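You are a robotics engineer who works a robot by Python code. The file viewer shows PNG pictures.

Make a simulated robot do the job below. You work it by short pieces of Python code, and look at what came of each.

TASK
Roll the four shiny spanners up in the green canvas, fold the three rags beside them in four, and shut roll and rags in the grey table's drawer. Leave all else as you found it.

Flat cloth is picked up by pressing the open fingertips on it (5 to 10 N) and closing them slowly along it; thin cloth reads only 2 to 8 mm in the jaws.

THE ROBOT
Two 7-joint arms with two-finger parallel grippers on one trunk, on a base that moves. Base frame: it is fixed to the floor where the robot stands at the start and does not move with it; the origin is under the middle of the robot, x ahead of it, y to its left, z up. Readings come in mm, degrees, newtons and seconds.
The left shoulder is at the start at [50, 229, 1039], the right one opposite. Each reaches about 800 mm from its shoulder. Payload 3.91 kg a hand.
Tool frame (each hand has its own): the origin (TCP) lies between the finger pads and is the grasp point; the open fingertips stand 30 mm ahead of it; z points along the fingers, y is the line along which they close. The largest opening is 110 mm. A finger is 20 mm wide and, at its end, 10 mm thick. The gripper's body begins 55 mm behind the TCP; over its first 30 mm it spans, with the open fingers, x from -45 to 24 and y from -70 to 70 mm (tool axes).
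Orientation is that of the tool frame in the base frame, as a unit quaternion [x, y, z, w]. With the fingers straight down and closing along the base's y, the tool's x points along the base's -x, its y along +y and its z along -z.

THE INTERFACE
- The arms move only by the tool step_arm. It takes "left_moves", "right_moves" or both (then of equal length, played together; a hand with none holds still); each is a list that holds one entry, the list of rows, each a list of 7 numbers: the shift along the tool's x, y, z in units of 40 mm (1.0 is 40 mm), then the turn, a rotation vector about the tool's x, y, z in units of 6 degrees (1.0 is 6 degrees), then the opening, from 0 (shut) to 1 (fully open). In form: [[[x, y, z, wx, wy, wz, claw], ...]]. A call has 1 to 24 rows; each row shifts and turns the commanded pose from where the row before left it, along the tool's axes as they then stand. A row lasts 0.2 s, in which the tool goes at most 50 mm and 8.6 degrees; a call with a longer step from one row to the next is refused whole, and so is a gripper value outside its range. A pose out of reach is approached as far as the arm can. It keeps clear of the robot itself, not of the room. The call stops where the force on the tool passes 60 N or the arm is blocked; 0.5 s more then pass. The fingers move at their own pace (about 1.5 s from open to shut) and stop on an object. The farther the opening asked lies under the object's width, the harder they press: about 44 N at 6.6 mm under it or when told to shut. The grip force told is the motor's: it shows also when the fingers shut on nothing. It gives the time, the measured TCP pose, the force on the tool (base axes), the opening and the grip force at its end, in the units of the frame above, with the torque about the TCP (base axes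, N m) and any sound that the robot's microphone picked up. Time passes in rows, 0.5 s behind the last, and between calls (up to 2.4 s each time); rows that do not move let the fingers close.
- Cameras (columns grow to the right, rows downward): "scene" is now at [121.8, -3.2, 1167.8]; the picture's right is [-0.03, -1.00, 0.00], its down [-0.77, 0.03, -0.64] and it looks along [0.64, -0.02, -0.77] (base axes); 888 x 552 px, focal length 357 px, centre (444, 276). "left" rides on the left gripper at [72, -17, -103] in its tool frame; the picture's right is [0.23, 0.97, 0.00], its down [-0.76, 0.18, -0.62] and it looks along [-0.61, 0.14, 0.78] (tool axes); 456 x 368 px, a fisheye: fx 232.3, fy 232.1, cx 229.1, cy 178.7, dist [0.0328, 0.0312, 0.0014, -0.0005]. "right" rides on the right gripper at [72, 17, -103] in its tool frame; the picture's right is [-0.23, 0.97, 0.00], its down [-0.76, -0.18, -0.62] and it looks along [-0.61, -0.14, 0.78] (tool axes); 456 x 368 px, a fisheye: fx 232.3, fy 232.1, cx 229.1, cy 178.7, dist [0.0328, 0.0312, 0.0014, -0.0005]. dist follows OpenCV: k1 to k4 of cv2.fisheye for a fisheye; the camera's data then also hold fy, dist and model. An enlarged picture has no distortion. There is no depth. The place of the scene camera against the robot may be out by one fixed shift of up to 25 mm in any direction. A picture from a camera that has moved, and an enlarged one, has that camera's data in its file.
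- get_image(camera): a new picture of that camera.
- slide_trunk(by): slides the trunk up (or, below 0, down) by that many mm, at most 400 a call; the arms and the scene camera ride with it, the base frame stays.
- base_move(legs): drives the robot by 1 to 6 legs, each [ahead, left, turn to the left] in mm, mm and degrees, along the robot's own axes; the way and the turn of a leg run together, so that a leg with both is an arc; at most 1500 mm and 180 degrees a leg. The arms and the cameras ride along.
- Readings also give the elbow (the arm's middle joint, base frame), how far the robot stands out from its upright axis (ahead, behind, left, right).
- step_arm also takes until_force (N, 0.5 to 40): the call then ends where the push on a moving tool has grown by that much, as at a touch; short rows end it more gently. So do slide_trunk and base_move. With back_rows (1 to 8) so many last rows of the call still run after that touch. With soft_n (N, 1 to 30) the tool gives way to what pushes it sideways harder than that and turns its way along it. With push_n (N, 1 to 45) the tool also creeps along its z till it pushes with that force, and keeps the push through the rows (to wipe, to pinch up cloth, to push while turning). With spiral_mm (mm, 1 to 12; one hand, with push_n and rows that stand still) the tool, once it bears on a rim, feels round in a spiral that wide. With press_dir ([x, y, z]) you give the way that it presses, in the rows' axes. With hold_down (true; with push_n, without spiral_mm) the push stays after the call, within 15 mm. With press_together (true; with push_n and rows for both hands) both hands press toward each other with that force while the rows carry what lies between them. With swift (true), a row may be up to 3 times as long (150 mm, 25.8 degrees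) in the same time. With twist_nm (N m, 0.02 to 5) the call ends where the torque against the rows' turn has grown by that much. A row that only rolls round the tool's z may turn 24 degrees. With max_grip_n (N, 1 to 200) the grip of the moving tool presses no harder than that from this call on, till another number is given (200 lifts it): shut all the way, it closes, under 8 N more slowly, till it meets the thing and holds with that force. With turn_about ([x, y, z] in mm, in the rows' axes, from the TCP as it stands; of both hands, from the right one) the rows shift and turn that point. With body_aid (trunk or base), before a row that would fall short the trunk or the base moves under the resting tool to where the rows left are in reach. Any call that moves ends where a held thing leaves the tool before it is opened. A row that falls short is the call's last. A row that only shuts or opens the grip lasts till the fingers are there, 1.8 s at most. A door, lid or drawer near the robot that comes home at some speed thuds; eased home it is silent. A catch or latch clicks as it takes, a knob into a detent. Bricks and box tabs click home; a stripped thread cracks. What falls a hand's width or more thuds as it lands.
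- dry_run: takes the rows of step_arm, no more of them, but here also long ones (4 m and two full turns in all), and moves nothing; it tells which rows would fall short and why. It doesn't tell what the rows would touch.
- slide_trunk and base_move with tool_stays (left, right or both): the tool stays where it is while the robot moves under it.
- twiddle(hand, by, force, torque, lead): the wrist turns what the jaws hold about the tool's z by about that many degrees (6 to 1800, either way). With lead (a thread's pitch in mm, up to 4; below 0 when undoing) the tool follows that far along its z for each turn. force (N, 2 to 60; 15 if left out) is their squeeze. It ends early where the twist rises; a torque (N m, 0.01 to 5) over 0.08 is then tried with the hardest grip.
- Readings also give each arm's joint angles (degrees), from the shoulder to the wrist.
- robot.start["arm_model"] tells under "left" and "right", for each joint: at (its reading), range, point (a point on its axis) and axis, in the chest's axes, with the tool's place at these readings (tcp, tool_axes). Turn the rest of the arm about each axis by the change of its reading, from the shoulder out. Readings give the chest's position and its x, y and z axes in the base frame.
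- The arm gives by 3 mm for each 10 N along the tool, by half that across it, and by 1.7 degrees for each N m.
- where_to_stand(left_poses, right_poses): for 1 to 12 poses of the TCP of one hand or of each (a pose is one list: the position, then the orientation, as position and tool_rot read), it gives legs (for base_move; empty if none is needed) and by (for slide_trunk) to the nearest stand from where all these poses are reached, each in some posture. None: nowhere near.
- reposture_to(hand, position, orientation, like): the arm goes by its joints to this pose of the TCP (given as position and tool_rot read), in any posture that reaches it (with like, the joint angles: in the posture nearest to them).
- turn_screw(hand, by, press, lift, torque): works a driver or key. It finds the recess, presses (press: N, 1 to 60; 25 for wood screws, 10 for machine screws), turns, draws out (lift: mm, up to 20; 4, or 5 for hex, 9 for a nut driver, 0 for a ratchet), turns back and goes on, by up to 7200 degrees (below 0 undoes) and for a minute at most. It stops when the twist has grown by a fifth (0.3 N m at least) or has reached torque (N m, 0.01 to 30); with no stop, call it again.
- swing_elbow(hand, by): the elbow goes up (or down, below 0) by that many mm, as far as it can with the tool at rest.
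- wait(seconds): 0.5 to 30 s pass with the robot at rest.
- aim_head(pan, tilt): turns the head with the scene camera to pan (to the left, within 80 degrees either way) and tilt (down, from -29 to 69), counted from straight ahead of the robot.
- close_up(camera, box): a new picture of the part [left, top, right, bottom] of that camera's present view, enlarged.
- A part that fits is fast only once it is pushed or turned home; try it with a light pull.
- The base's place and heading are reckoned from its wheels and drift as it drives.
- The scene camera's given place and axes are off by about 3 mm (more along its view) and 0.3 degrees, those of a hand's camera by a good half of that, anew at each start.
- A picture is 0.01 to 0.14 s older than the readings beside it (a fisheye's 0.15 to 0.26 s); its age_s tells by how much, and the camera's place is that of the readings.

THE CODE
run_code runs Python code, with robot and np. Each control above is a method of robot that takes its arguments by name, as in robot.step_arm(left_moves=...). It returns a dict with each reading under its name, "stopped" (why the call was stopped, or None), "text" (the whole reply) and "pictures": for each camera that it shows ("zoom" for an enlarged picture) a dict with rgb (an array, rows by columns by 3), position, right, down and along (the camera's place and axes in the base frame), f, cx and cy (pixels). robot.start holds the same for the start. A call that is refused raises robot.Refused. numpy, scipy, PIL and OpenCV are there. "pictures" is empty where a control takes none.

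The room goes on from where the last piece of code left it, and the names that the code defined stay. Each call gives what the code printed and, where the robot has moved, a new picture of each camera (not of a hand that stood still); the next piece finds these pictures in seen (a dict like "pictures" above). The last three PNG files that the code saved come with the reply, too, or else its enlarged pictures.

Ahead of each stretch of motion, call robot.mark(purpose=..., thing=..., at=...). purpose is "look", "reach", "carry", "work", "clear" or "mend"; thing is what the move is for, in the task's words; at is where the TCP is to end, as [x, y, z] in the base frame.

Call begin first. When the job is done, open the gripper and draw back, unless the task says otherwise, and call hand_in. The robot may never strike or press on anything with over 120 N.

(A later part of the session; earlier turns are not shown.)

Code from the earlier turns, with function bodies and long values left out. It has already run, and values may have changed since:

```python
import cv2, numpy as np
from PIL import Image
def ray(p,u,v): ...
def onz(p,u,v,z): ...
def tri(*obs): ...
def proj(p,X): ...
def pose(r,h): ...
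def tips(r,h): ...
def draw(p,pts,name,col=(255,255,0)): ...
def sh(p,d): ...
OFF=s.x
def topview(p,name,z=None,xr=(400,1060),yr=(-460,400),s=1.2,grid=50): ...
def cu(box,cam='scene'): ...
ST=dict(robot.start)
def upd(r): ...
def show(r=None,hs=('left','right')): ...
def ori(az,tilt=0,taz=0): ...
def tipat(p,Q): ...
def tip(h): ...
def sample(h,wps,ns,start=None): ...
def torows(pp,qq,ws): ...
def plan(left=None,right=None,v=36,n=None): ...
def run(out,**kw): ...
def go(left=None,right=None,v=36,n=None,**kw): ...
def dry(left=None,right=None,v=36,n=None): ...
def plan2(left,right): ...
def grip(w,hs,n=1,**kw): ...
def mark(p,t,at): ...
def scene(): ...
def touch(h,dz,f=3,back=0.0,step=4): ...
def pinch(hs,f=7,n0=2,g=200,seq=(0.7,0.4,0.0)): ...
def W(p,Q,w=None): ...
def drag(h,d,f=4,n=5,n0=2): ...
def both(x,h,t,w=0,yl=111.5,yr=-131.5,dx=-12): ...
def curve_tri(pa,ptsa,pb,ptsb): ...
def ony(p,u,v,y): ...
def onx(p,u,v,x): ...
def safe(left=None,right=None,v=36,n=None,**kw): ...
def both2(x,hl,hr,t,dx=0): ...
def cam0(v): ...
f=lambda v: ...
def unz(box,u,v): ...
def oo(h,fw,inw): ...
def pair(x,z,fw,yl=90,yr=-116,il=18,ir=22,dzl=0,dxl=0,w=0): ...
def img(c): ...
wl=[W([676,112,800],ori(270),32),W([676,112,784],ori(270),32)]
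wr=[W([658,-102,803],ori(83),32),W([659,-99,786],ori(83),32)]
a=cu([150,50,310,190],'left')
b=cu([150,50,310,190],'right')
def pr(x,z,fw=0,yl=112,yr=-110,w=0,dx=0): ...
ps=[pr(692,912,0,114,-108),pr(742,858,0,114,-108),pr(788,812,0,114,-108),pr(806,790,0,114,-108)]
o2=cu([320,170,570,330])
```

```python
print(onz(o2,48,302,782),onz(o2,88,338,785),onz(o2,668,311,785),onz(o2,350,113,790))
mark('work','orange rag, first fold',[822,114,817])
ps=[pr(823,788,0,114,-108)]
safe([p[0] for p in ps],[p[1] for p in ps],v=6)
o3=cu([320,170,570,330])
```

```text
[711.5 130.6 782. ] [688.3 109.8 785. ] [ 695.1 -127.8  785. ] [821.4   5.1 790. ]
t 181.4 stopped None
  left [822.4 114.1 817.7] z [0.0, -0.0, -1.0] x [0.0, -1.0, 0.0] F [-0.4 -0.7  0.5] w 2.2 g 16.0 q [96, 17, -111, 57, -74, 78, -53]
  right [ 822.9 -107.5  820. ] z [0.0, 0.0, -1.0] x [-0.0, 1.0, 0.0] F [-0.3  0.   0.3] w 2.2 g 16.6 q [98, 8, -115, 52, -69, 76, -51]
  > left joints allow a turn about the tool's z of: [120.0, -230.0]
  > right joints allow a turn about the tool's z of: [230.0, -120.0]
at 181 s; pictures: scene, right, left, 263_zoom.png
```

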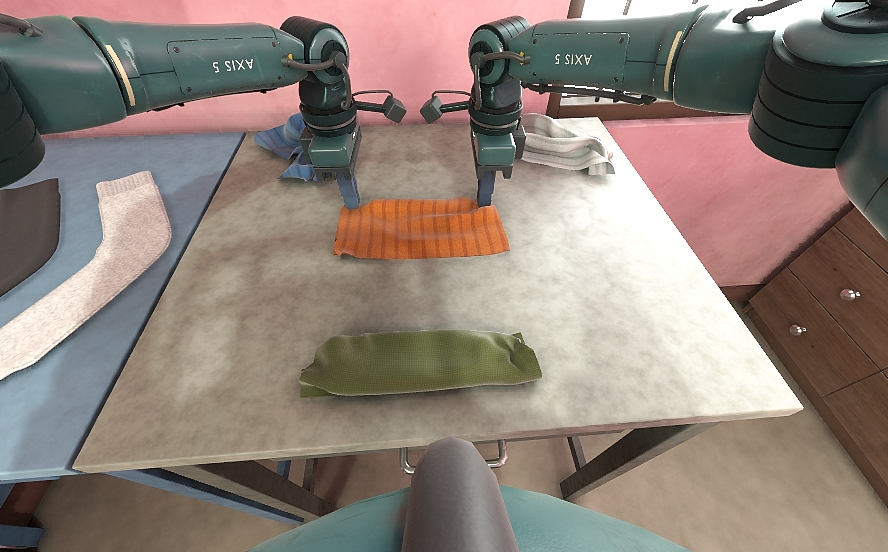

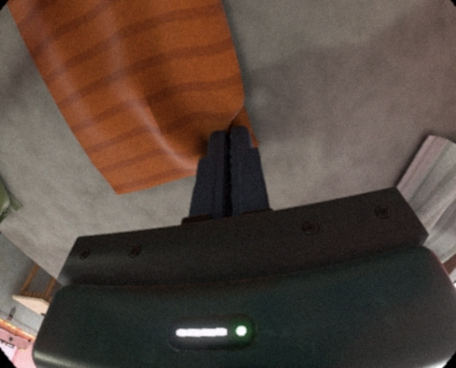

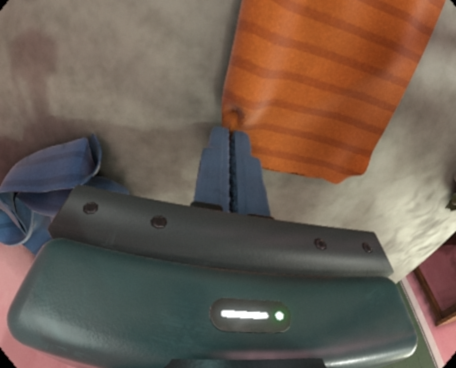

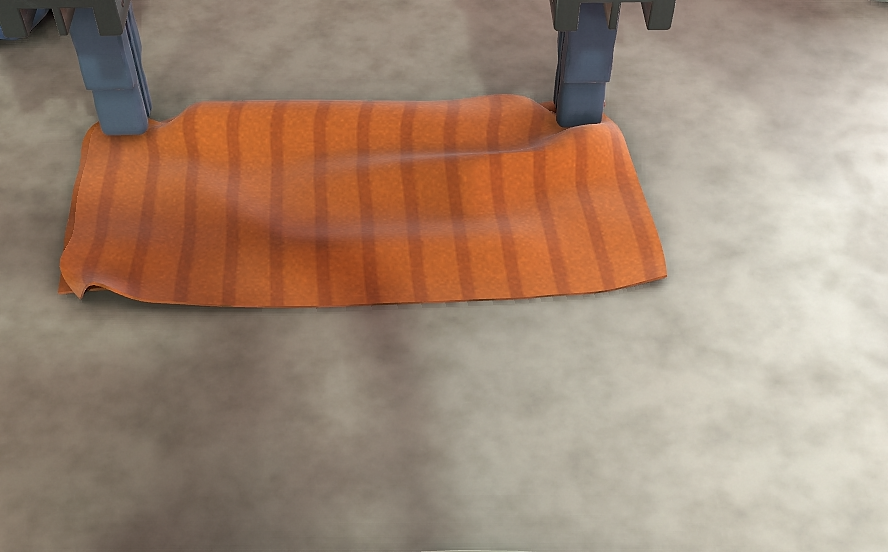

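```python
mark('work','orange rag, first fold',[833,114,817])
ps=[pr(833,788,0,114,-108),pr(833,789,0,114,-108,w=15)]
wl=[p[0] for p in ps];wr=[p[1] for p in ps]
safe(wl,wr,v=6,n=[2,3])
mark('reach','orange rag, middle of the strip',[775,2,850])
wl=[W([831,112,820],ori(275),20),W([795,50,835],ori(325),38),W([775,2,822],ori(360),38)]
wr=[W([831,-112,822],ori(90),20),W([805,-200,860],ori(90),30),W([790,-260,880],ori(90),40)]
safe(wl,wr,v=22)
o3=cu([320,170,570,330])
Lc=img('left');topview([Lc],'a.png',z=785,xr=(660,880),yr=(-160,160),s=2.8,grid=20)
Image.fromarray(o3['rgb']).save('b.png')
```

```text
t 187.6 stopped None
  left [833.6 114.2 819.4] z [-0.0, 0.01, -1.0] x [0.0, -1.0, -0.01] F [-0.2 -0.4  0.3] w 15.2 g 0.0 q [96, 15, -110, 52, -74, 79, -55]
  right [ 833.7 -108.2  820.4] z [-0.0, -0.0, -1.0] x [-0.0, 1.0, -0.0] F [ 0.  -0.1  0.1] w 15.2 g 0.1 q [97, 6, -115, 46, -68, 78, -54]
  > left joints allow a turn about the tool's z of: [110.0, -230.0]
  > right joints allow a turn about the tool's z of: [230.0, -120.0]
t 190.7 stopped None
  left [775.8   2.4 851.6] z [-0.0, -0.0, -1.0] x [1.0, 0.0, -0.0] F [ 0.2 -0.5 -0.1] w 38.4 g 0.2 q [105, 6, -116, 64, -65, 76, 51]
  right [ 789.5 -259.5  910.6] z [-0.0, 0.0, -1.0] x [0.0, 1.0, 0.0] F [-0.1  0.1 -0.1] w 40.3 g 0.0 q [112, 33, -116, 72, -68, 83, -57]
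  > left joints allow a turn about the tool's z of: [220.0, -130.0]
  > right joints allow a turn about the tool's z of: [240.0, -110.0]
at 191 s; pictures: scene, right, left, a.png, b.png
```

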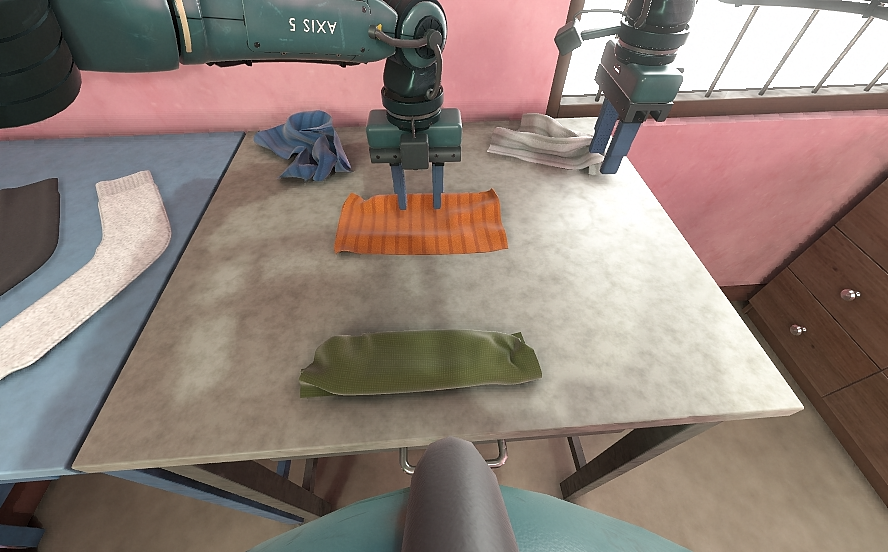

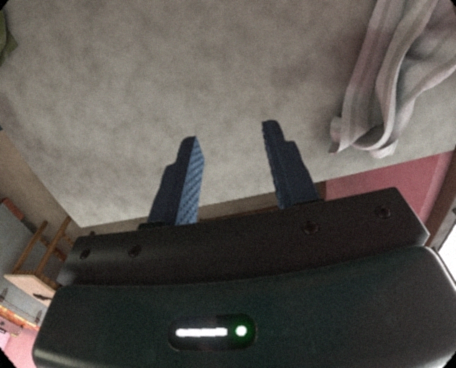

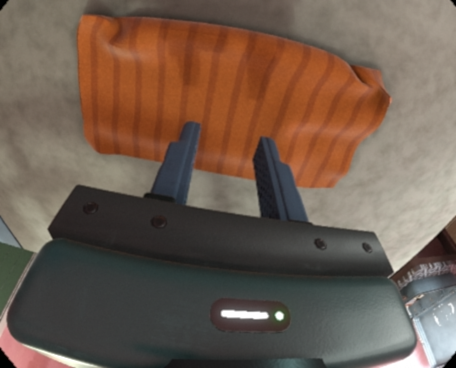

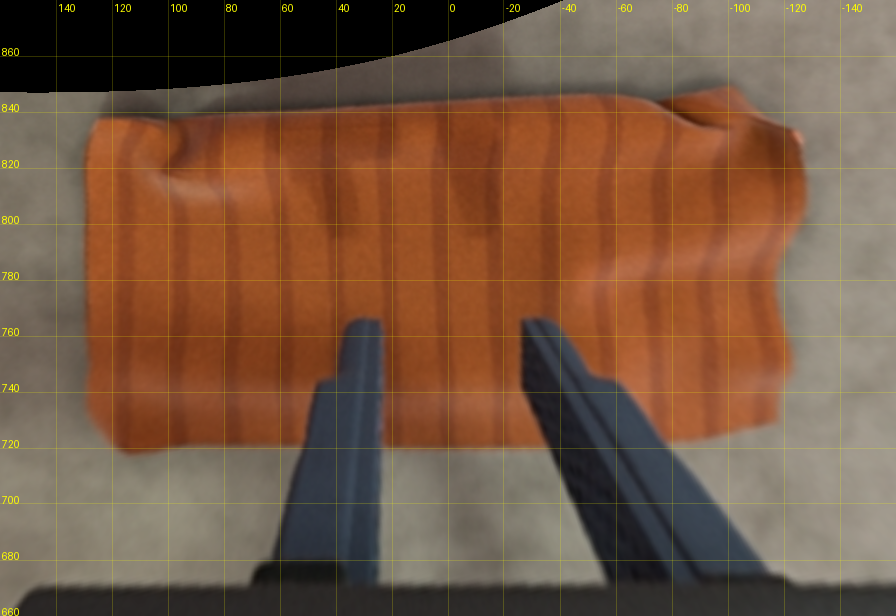

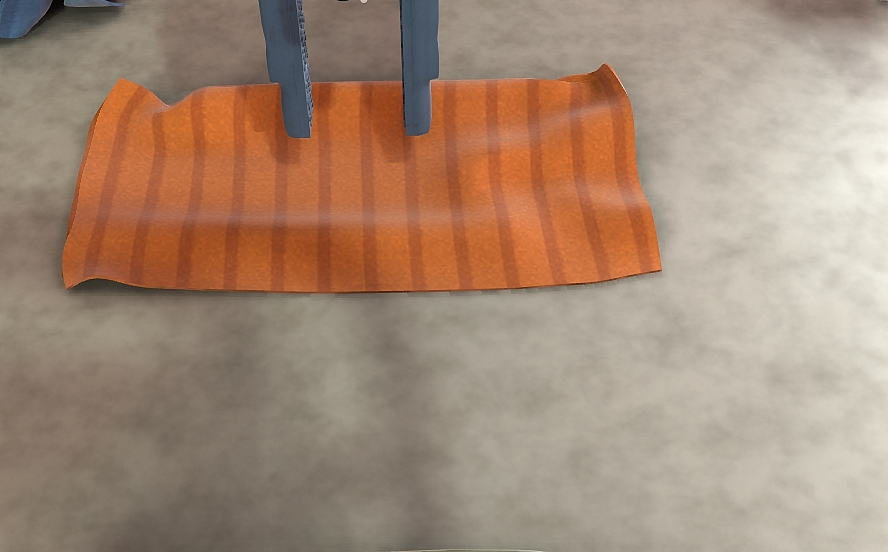

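```python
mark('reach','orange rag, middle of the strip',[784,3,813])
safe(left=[W([784,3,786],ori(360),38)],v=12)
pinch(['left'],f=8,n0=3,seq=(0.6,0.0))
a=cu([110,0,350,200],'left');o3=cu([320,170,570,330])
```

```text
t 191.8 stopped None
  left [783.8   2.  815.9] z [-0.0, -0.0, -1.0] x [1.0, -0.0, -0.0] F [-0.1 -0.5  0. ] w 38.4 g 0.0 q [100, 4, -117, 60, -67, 73, 50]
  > left joints allow a turn about the tool's z of: [220.0, -130.0]
t 194.0 stopped None
  left [783.9   2.2 812.1] z [0.01, -0.0, -1.0] x [1.0, -0.0, 0.01] F [-1.1  0.4  7.4] w 2.2 g 44.1 q [100, 4, -117, 60, -68, 73, 50]
  > left joints allow a turn about the tool's z of: [220.0, -130.0]
at 194 s; pictures: scene, left, 275_zoom.png, 276_zoom.png
```

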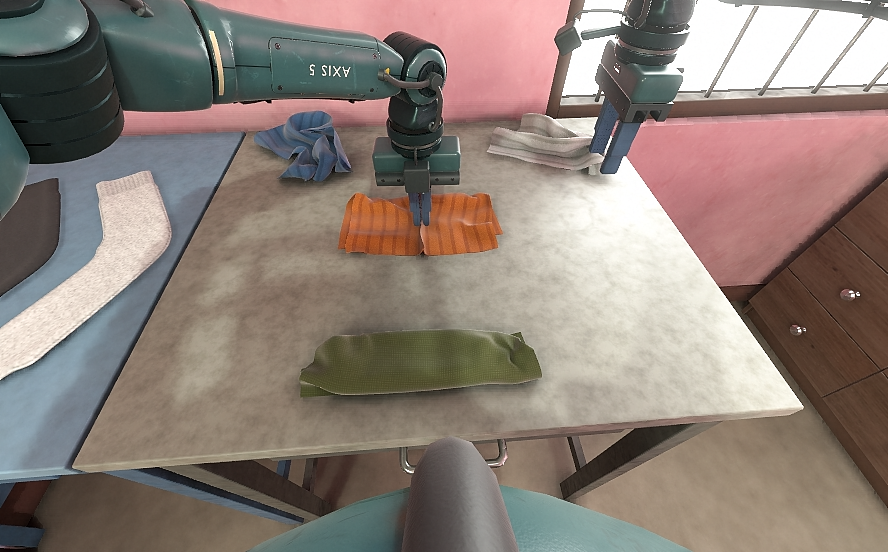

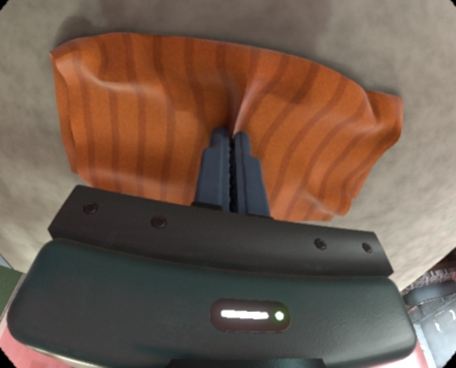

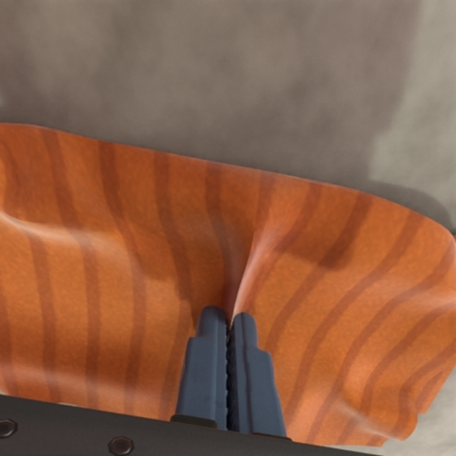

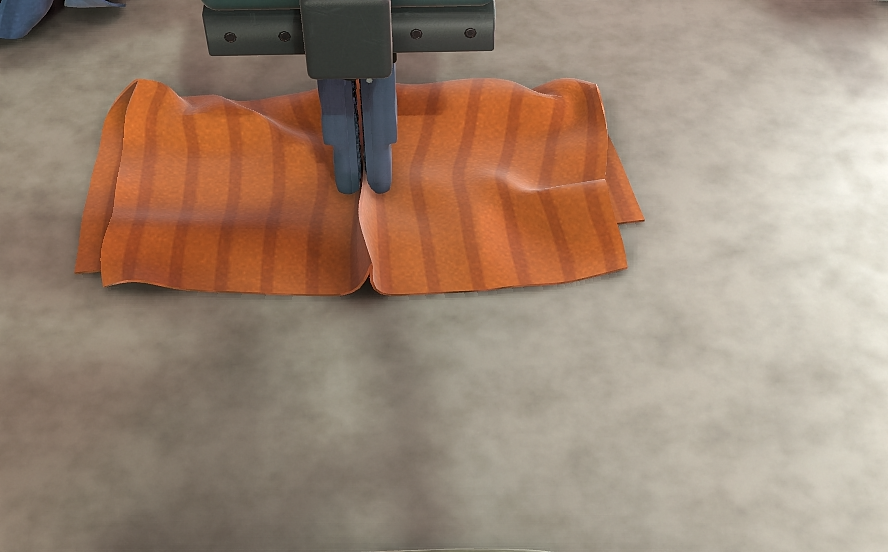

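```python
mark('mend','orange rag, middle of the fold',[834,3,813])
r=run({'left':[[0,0,0,0,0,0,40/110]]*2},push_n=3);show(r,['left'])
safe(left=[W([790,3,802],ori(360),50),W([832,3,802],ori(360),50),W([834,3,786],ori(360),50)],v=16)
a=cu([110,0,350,200],'left');o3=cu([320,170,570,330])
```

```text
t 195.2 stopped None
  left [784.4   2.  812.4] z [-0.0, -0.0, -1.0] x [1.0, -0.0, 0.0] F [ 0.5 -1.8  5.2] w 39.7 g 0.0 q [100, 4, -117, 60, -67, 73, 49]
  > left joints allow a turn about the tool's z of: [220.0, -130.0]
t 197.0 stopped None
  left [832.9   2.9 813.5] z [-0.0, -0.0, -1.0] x [1.0, -0.0, 0.0] F [-0.2 -0.8  0.6] w 49.9 g 0.0 q [94, -4, -115, 35, -66, 79, 36]
  > left joints allow a turn about the tool's z of: [210.0, -140.0]
at 197 s; pictures: scene, left, 281_zoom.png, 282_zoom.png
```

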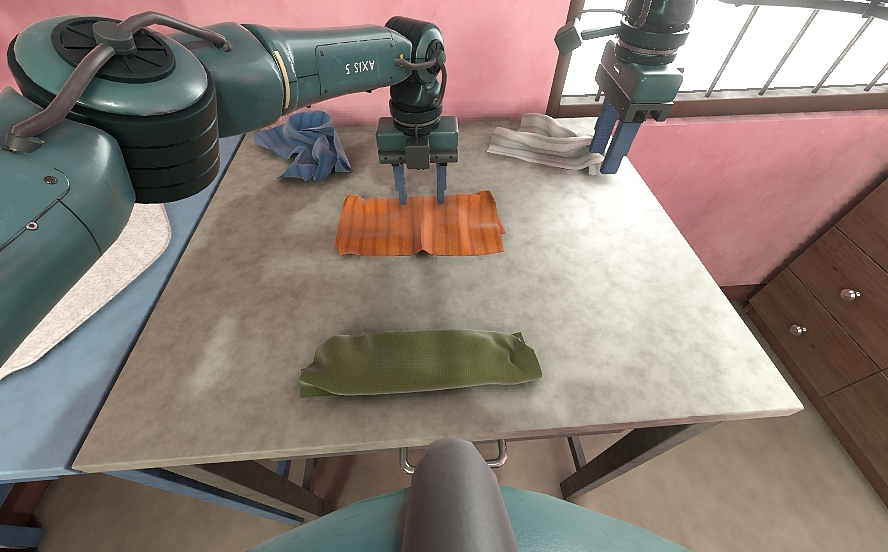

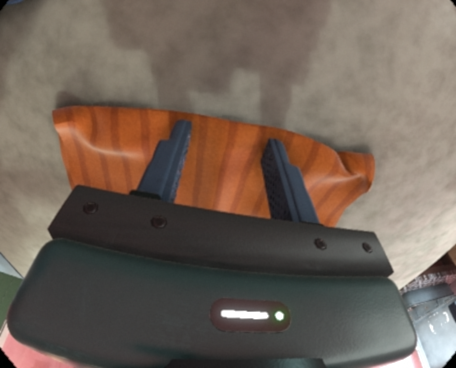

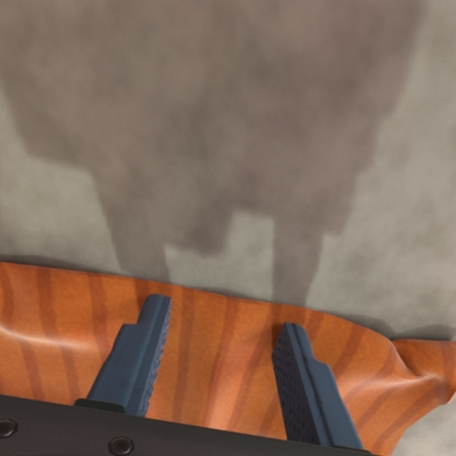

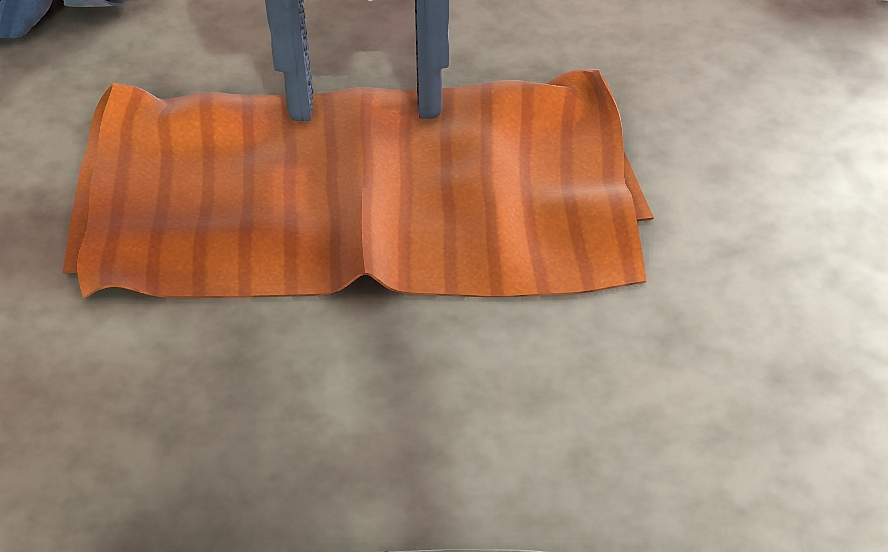

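```python
Q=ori(360,12,0)
mark('work','orange rag, evening the layers',tipat([853,3,785],Q))
safe(left=[W([835,2,786.5],Q,50)],v=10)
P,Q1=pose(ST,'left');s=Q1.inv().apply([19,0,0])/4/40
rows=[[0,0,0,0,0,0,50/110]]*3+[[float(s[0]),float(s[1]),float(s[2]),0,0,0,50/110]]*4
print(robot.dry_run(left_moves=[rows])['text'])
r=run({'left':rows},push_n=4,press_dir=[float(v) for v in Q1.inv().apply([0,0,-1])]);show(r,['left'])
a=cu([110,0,350,200],'left');o3=cu([320,170,570,330])
```

```text
t 197.9 stopped None
  left [828.5   2.2 815.3] z [0.21, 0.01, -0.98] x [0.98, -0.0, 0.21] F [-0.3 -0.7 -0.1] w 49.9 g 0.1 q [100, 3, -120, 57, -74, 65, 51]
  > left joints allow a turn about the tool's z of: [220.0, -130.0]
every row is in reach
t 199.7 stopped None
  left [847.7   2.6 814. ] z [0.2, 0.0, -0.98] x [0.98, -0.0, 0.2] F [-1.3  0.   4.6] w 49.6 g 0.1 q [98, 0, -118, 48, -73, 66, 46]
  > left joints allow a turn about the tool's z of: [220.0, -130.0]
at 200 s; pictures: scene, left, 288_zoom.png, 289_zoom.png
```

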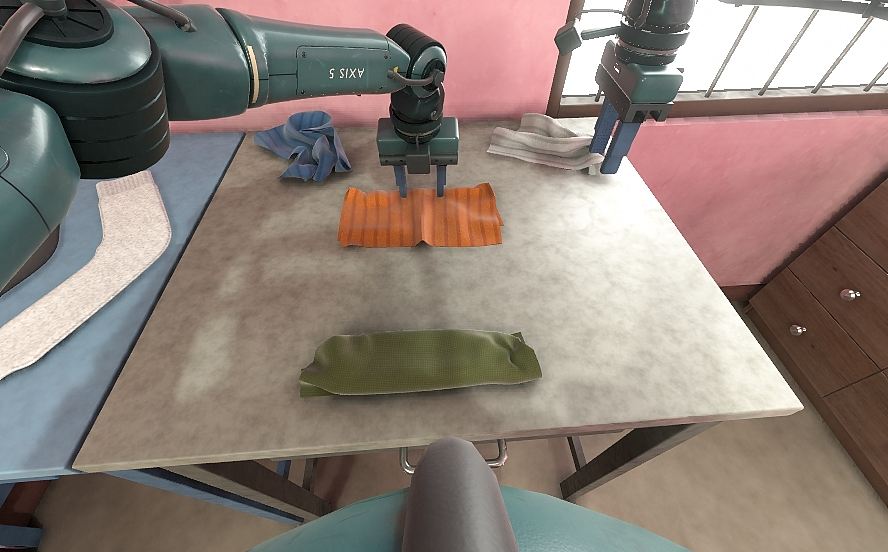

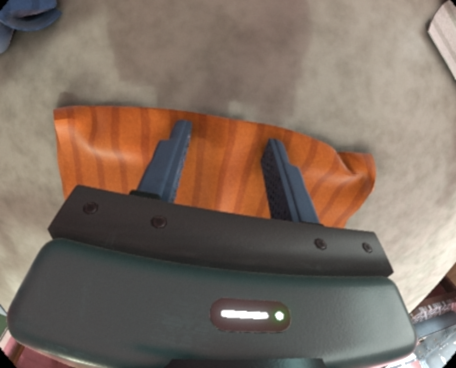

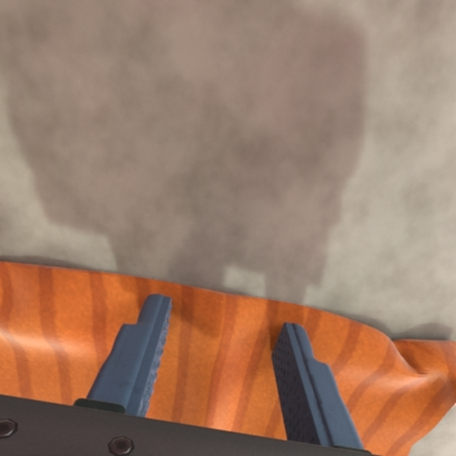

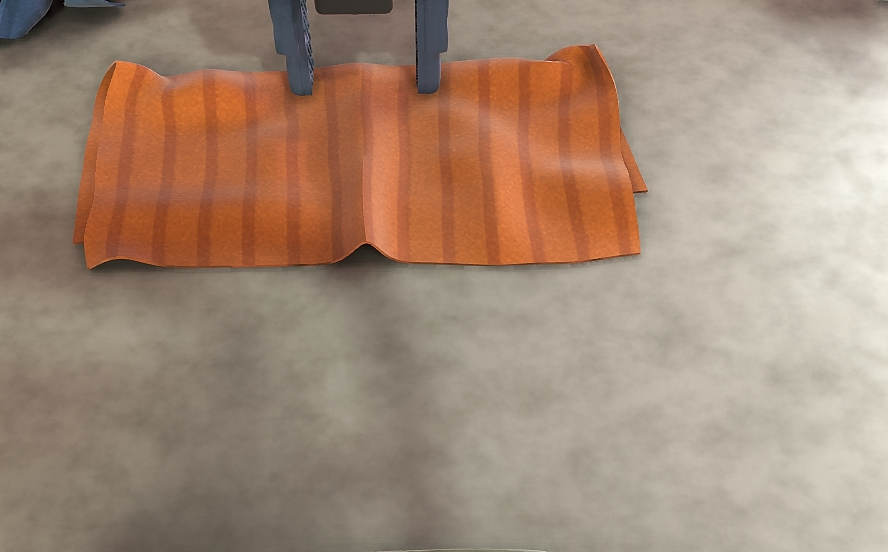

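```python
Lc=img('left');print([onz(Lc,*uv,784) for uv in[(190,112),(230,120),(270,127)]])
Q=ori(360,7,0)
mark('reach','orange rag, middle of the fold',tipat([865,3,784],Q))
if safe(left=[W([858,3,794],Q,50),W([865,3,793],Q,50),W([865,3,785.5],Q,50)],v=10):
    pinch(['left'],f=7,n0=3,seq=(0.6,0.0))
a=cu([110,0,350,200],'left');o3=cu([320,160,570,320])
```

```text
[array([867. ,  31.4, 784. ]), array([867. ,   5.7, 784. ]), array([868.3, -20.7, 784. ])]
t 200.9 stopped None
  left [861.2   2.8 813.5] z [0.13, 0.0, -0.99] x [0.99, -0.0, 0.13] F [-0.7 -0.4  2.8] w 49.6 g 0.1 q [93, -6, -116, 31, -70, 74, 35]
  > left joints allow a turn about the tool's z of: [200.0, -140.0]
t 203.1 stopped None
  left [862.1   3.4 813.1] z [0.13, 0.0, -0.99] x [0.99, 0.01, 0.13] F [-0.8  0.5  7.6] w 6.5 g 29.2 q [93, -6, -116, 30, -70, 74, 35]
  > left joints allow a turn about the tool's z of: [200.0, -140.0]
at 203 s; pictures: scene, left, 295_zoom.png, 296_zoom.png
```

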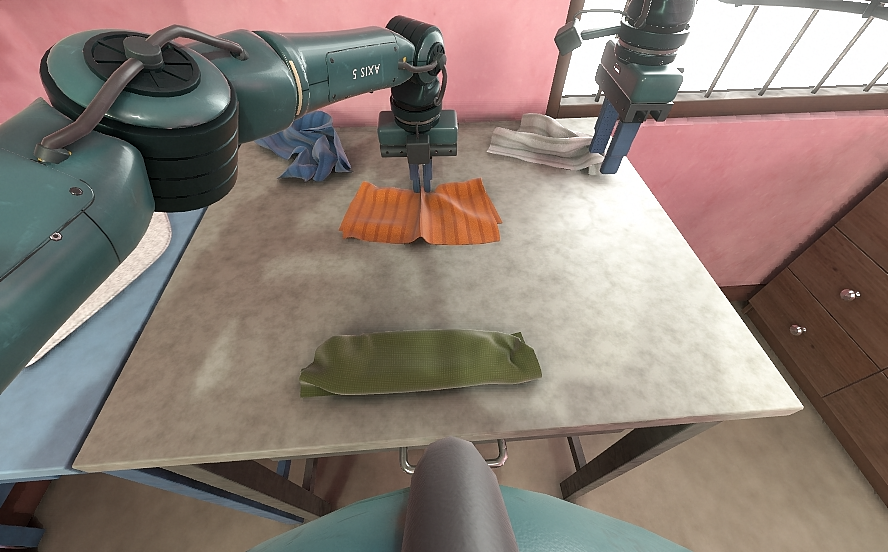

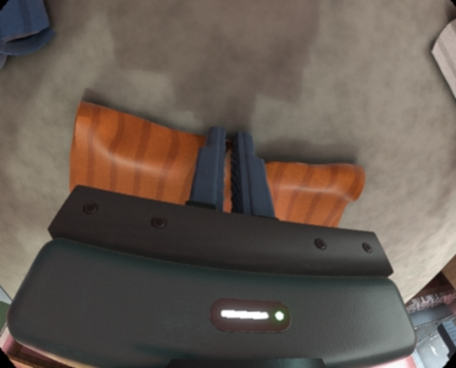

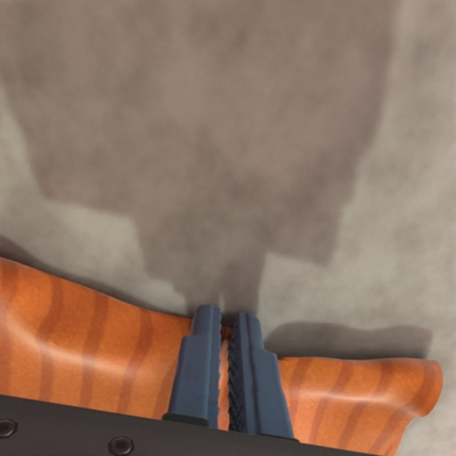

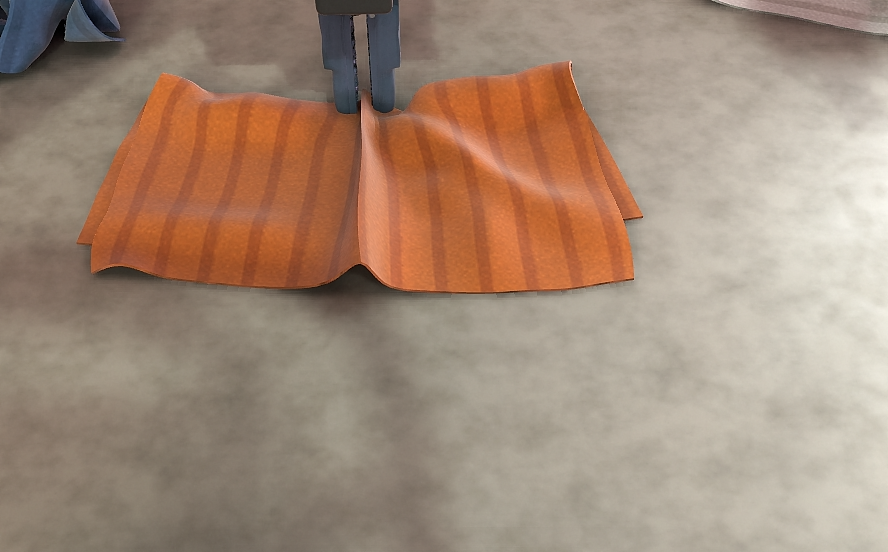

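```python
wl=[W([850,5,830],ori(360,6),0),W([790,30,900],ori(360,2),0),W([745,60,965],ori(360,0),0)]
mark('work','orange rag, second fold',wl[-1][0])
safe(left=wl,v=[16,24,24])
o3=cu([270,100,510,320]);a=cu([110,20,350,200],'left')
```

```text
t 206.2 stopped None
  left [745.3  60.3 991.5] z [0.0, -0.01, -1.0] x [1.0, -0.0, 0.0] F [-0.3 -0.4  0. ] w 1.9 g 9.7 q [118, 18, -109, 74, -62, 89, 51]
  > left joints allow a turn about the tool's z of: [220.0, -140.0]
at 207 s; pictures: scene, left, 300_zoom.png, 301_zoom.png
```

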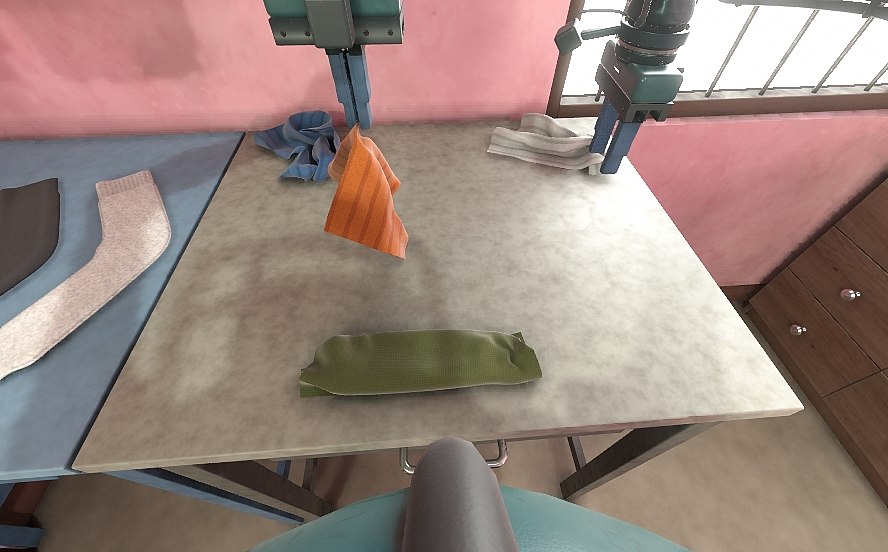

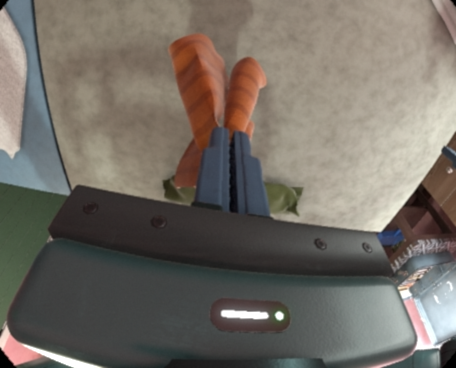

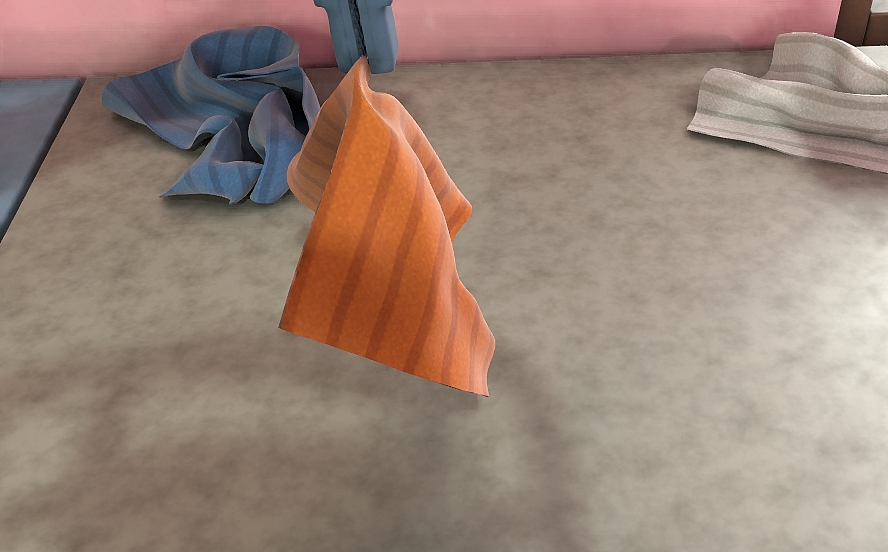

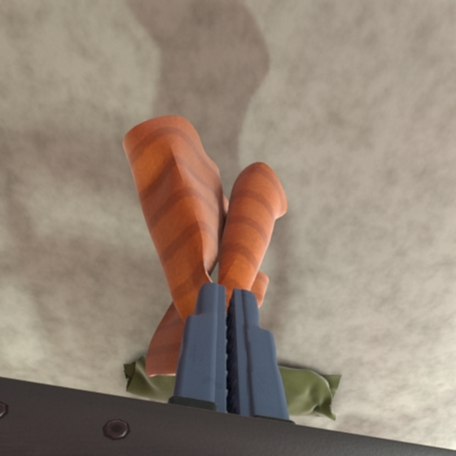

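```python
print('ridge end',tri((o3,280,328),(a,149,375)))
print('right corner',tri((o3,488,396),(a,266,277)))
print('far left',tri((o3,290,170),(a,126,135)),'far right',tri((o3,470,210),(a,286,207)))
print(tip('left'))
z=cu([170,110,300,230],'left')
```

```text
ridge end (array([640.8,  95.2, 899.1]), [0.6, 0.6])
right corner (array([691.5,  13.8, 799.5]), [3.2, 3.2])
far left (array([785.9, 121.7, 880.8]), [0.7, 0.7]) far right (array([767.7,  25.4, 865.1]), [1.6, 1.6])
[745.4  60.1 961.5]
at 207 s; pictures: 303_zoom.png
```

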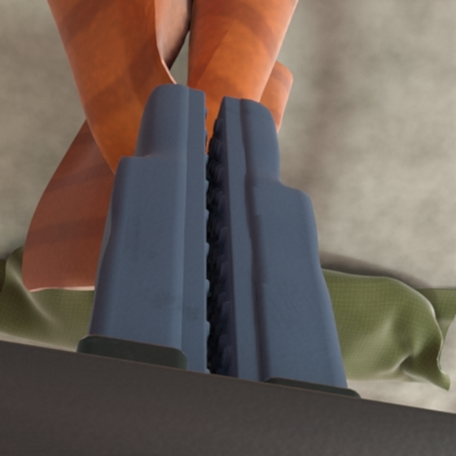

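```python
QR=ori(86,55,90)
wl=[W([742,70,975],ori(360+50),0),W([740,80,980],ori(360+102),0)]
wr=[W([750,-170,930],ori(88,28,90),50),W([722,-75,950],QR,50)]
mark('reach','orange rag, end of the fold line',wr[-1][0])
safe(wl,wr,v=22)
o3=cu([290,70,550,300]);a=cu([110,20,350,200],'right');b=cu([110,20,350,200],'left')
```

```text
t 210.4 stopped None
  left [ 740.    79.7 1010.5] z [-0.0, 0.0, -1.0] x [-0.21, 0.98, 0.0] F [-0.2 -0.8  0. ] w 1.9 g 10.0 q [130, 16, -124, 75, -48, 83, 146]
  right [721.6 -99.3 966.1] z [0.0, 0.82, -0.58] x [0.06, 0.58, 0.82] F [-1.  -1.   0.1] w 50.2 g 0.1 q [98, 46, -95, 94, -41, 54, -53]
  > left joints allow a turn about the tool's z of: [330.0, -30.0]
  > right joints allow a turn about the tool's z of: [260.0, -130.0]
at 211 s; pictures: scene, right, left, 306_zoom.png, 307_zoom.png, 308_zoom.png
```

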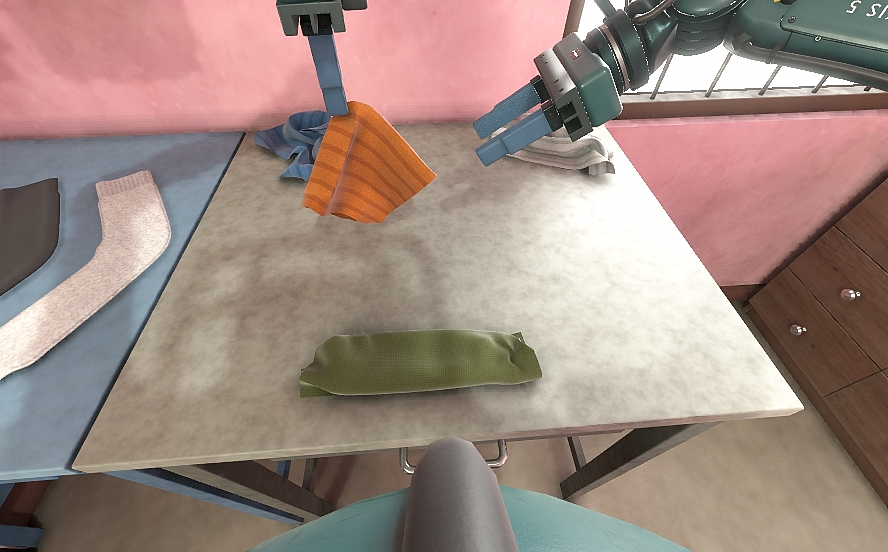

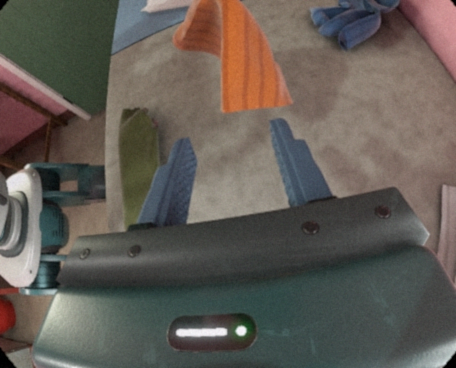

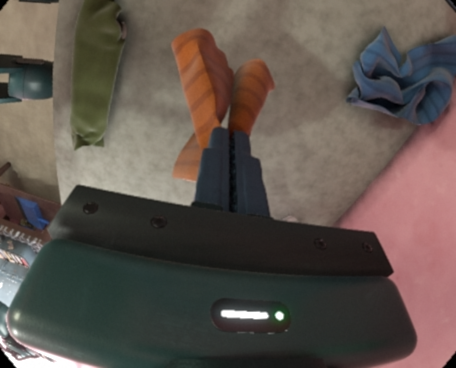

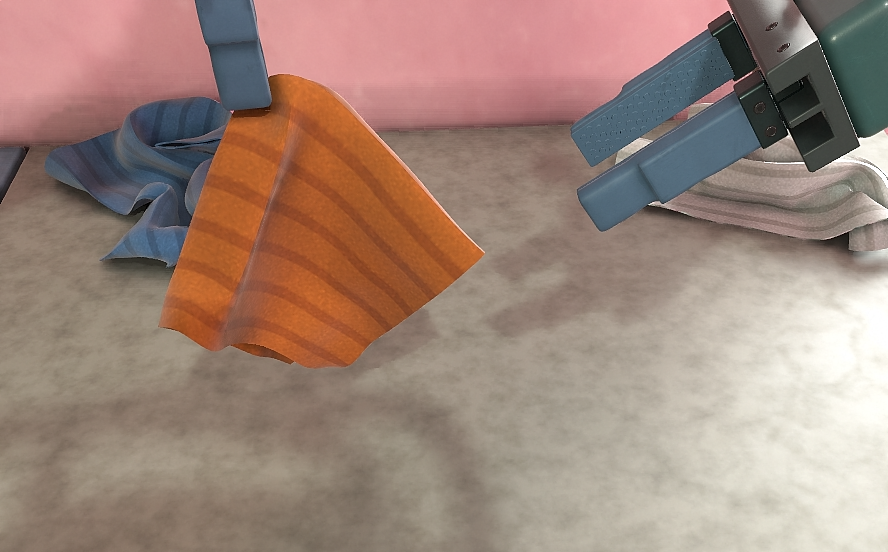

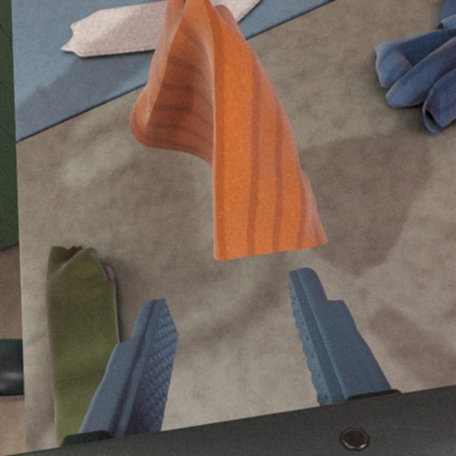

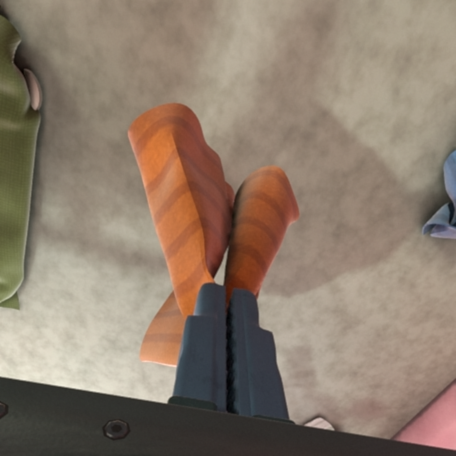

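```python
E,e=tri((o3,484,253),(a,215,259),(b,141,361));print(E,e,tri((o3,484,253),(a,215,259)))
print('corner',tri((o3,350,365),(a,327,243)))
print('ridge mid',tri((o3,400,160),(a,213,120)))
print(tip('left'),tip('right'))
```

```text
[717.2 -25.7 911.1] [1.2, 2.6, 2.1] (array([715.5, -26.7, 912.9]), [1.2, 1.2])
corner (array([808. ,  64. , 756.3]), [5.5, 5.5])
ridge mid (array([733.1,  14.1, 955.9]), [2.8, 2.8])
[740.   79.7 980.5] [721.6 -74.8 948.8]
at 211 s; pictures: none, as the robot has not moved
```

```python
mark('reach','orange rag, end of the fold line',tipat([728,2,917],QR))
safe(right=[W([725,-36,943],QR,50),W([728,1,917],QR,50)],v=15)
grip(0,['right'])
o3=cu([290,70,550,300]);a=cu([110,20,350,200],'right')
```

```text
t 213.1 stopped None
  right [728.1 -24.  933.6] z [-0.01, 0.82, -0.57] x [0.07, 0.57, 0.82] F [-1.1 -0.7  0.1] w 50.2 g 0.0 q [96, 35, -98, 90, -43, 45, -51]
  > right joints allow a turn about the tool's z of: [270.0, -130.0]
t 214.1 stopped None
  right [727.9 -23.9 933.5] z [-0.01, 0.82, -0.57] x [0.07, 0.57, 0.82] F [-1.  -0.7  0.3] w 2.8 g 43.8 q [96, 35, -98, 90, -43, 45, -51]
  > right joints allow a turn about the tool's z of: [270.0, -130.0]
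at 215 s; pictures: scene, right, 313_zoom.png, 314_zoom.png
```

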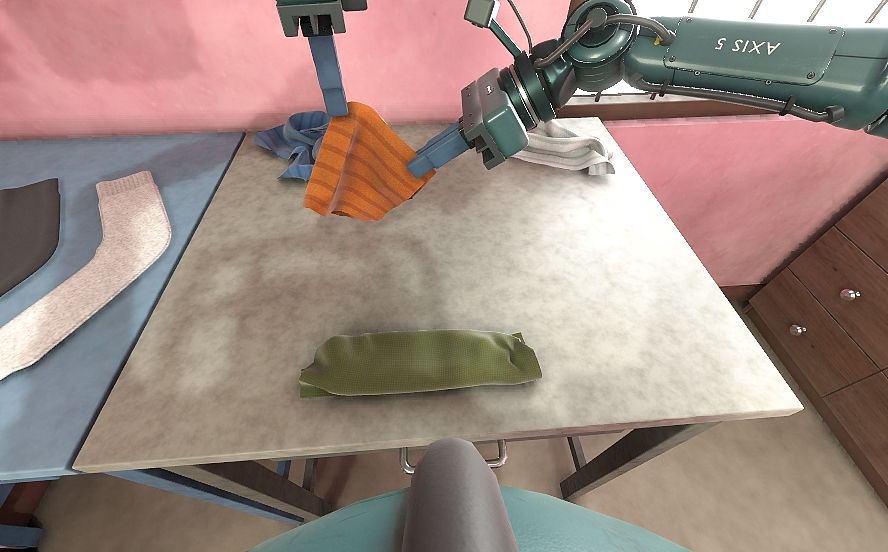

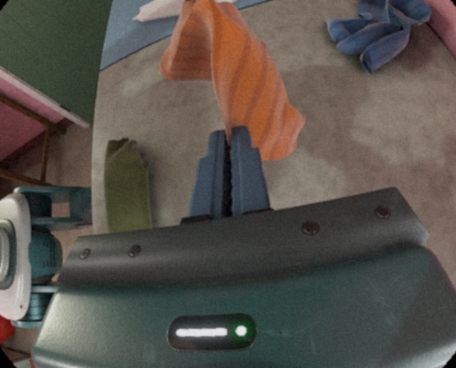

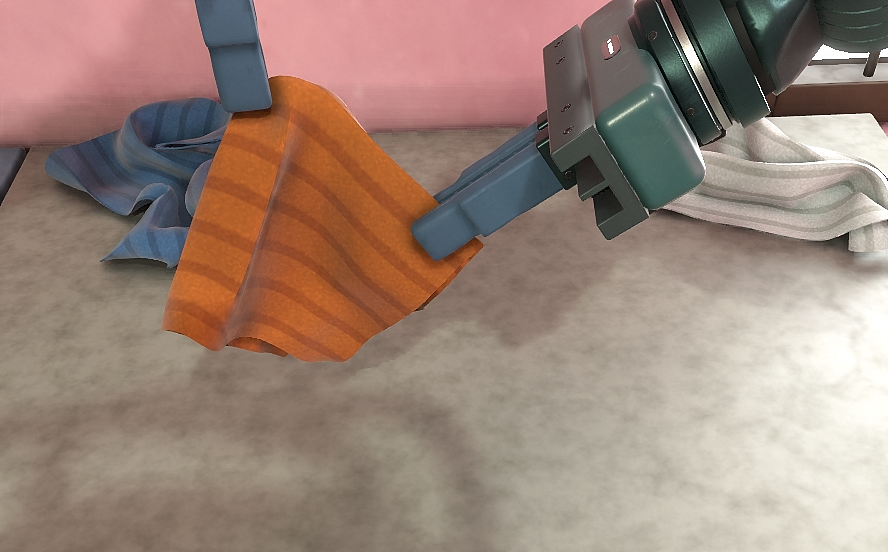

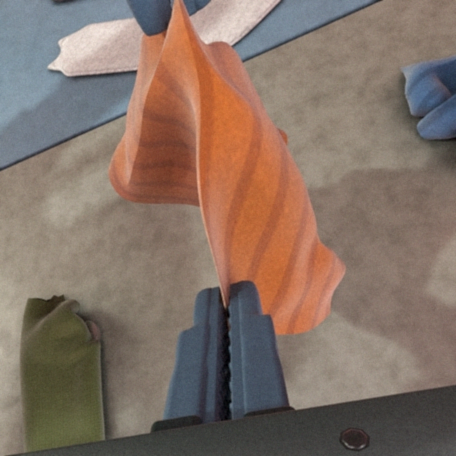

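```python
def pr2(x,yc,z,sep=104,ir=20,w=0,azl=450):
    return W([x,yc+sep/2,z],ori(azl),w),W([x,yc-sep/2,z+1],ori(90,ir,90),w)
wl=[W([730,130,965],ori(456),0),pr2(690,240,945)[0]]
wr=[W([725,32,932],ori(88,38,90),0),pr2(690,240,945)[1]]
mark('carry','orange rag',wl[-1][0])
safe(wl,wr,v=22)
o3=cu([110,90,370,320]);a=cu([110,20,350,200],'right');b=cu([110,20,350,200],'left')
```

```text
t 217.9 stopped None
  left [688.4 291.9 975.9] z [0.0, 0.0, -1.0] x [-0.01, 1.0, 0.0] F [-0.4 -0.9  0.2] w 1.9 g 9.9 q [133, 53, -126, 95, -66, 89, 124]
  right [690.6 178.6 973.8] z [0.01, 0.34, -0.94] x [0.01, 0.94, 0.34] F [-0.3 -0.2 -0.3] w 2.8 g 44.1 q [115, -16, -106, 53, -48, 69, -27]
  > left joints allow a turn about the tool's z of: [300.0, -50.0]
  > right joints allow a turn about the tool's z of: [130.0, -150.0]
at 218 s; pictures: scene, right, left, 318_zoom.png, 319_zoom.png, 320_zoom.png
```

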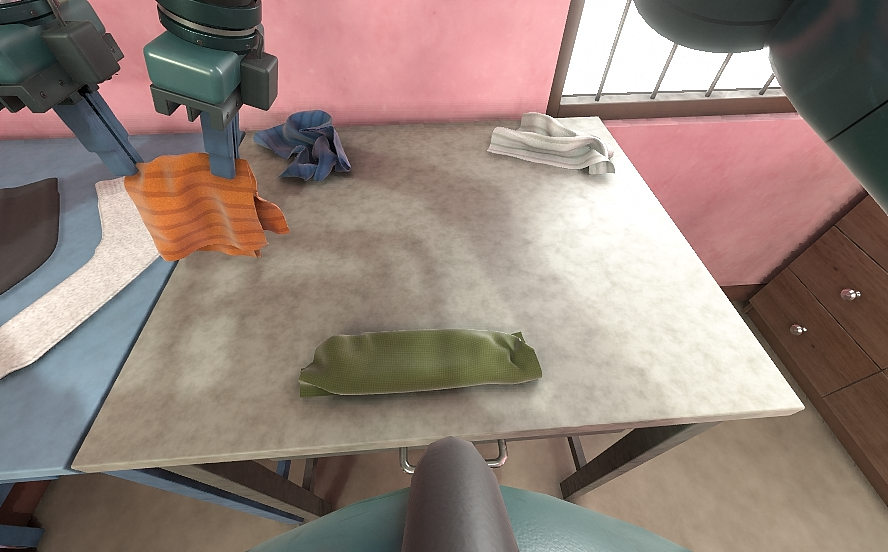

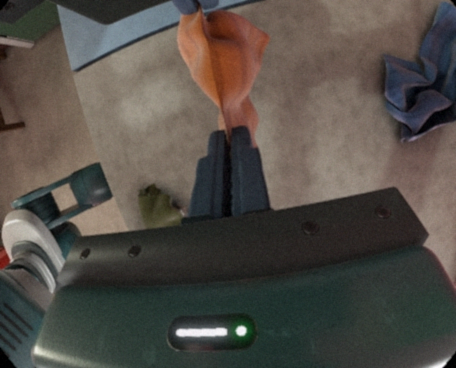

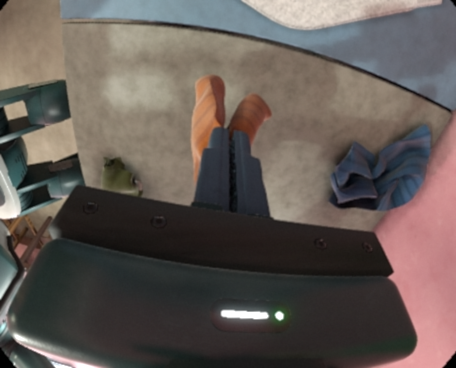

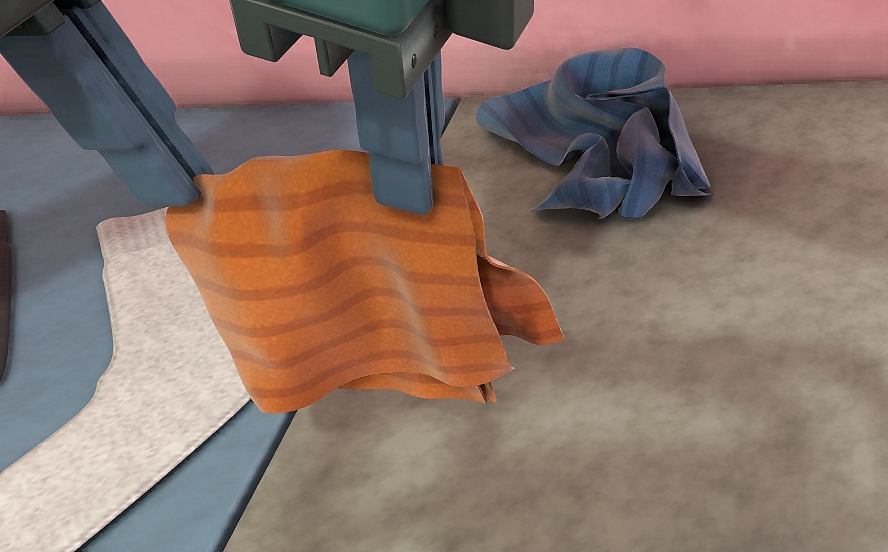

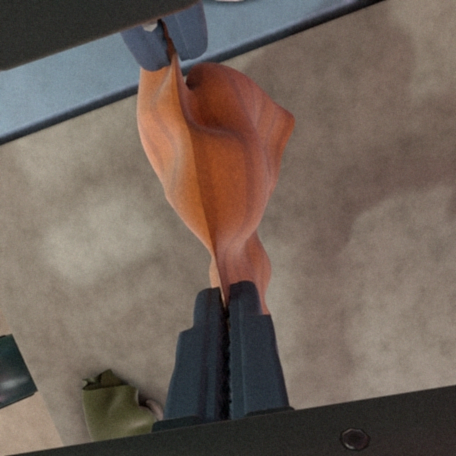

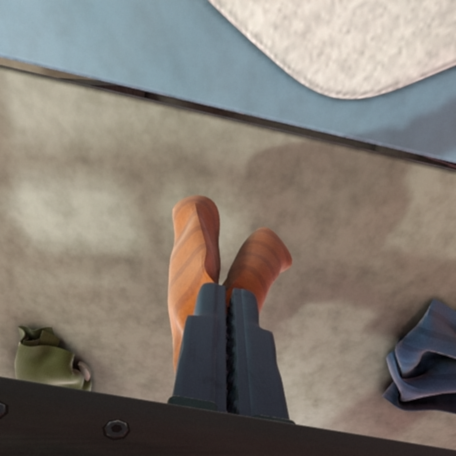

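```python
ps=[pr2(660,240,912,108),pr2(610,240,865,108),pr2(555,240,818,108),pr2(515,240,794,108)]
mark('work','orange rag, laying down',ps[-1][0][0])
safe([p[0] for p in ps],[p[1] for p in ps],v=[16,20,20,14])
o3=cu([100,240,340,420]);a=cu([110,0,400,200],'right');b=cu([110,0,400,200],'left')
```

```text
t 221.8 stopped None
  left [514.7 293.4 824.2] z [-0.0, -0.01, -1.0] x [0.0, 1.0, -0.01] F [ 0.  -1.2  0.7] w 1.9 g 9.8 q [119, 87, -126, 138, -93, 84, 141]
  right [515.5 174.4 825.1] z [0.0, 0.34, -0.94] x [-0.0, 0.94, 0.34] F [1.3 0.4 5.5] w 2.8 g 44.3 q [117, -17, -116, 96, -69, 37, 13]
  > left joints allow a turn about the tool's z of: [310.0, -30.0]
  > right joints allow a turn about the tool's z of: [50.0, -190.0]
at 222 s; pictures: scene, right, left, 324_zoom.png, 325_zoom.png, 326_zoom.png
```

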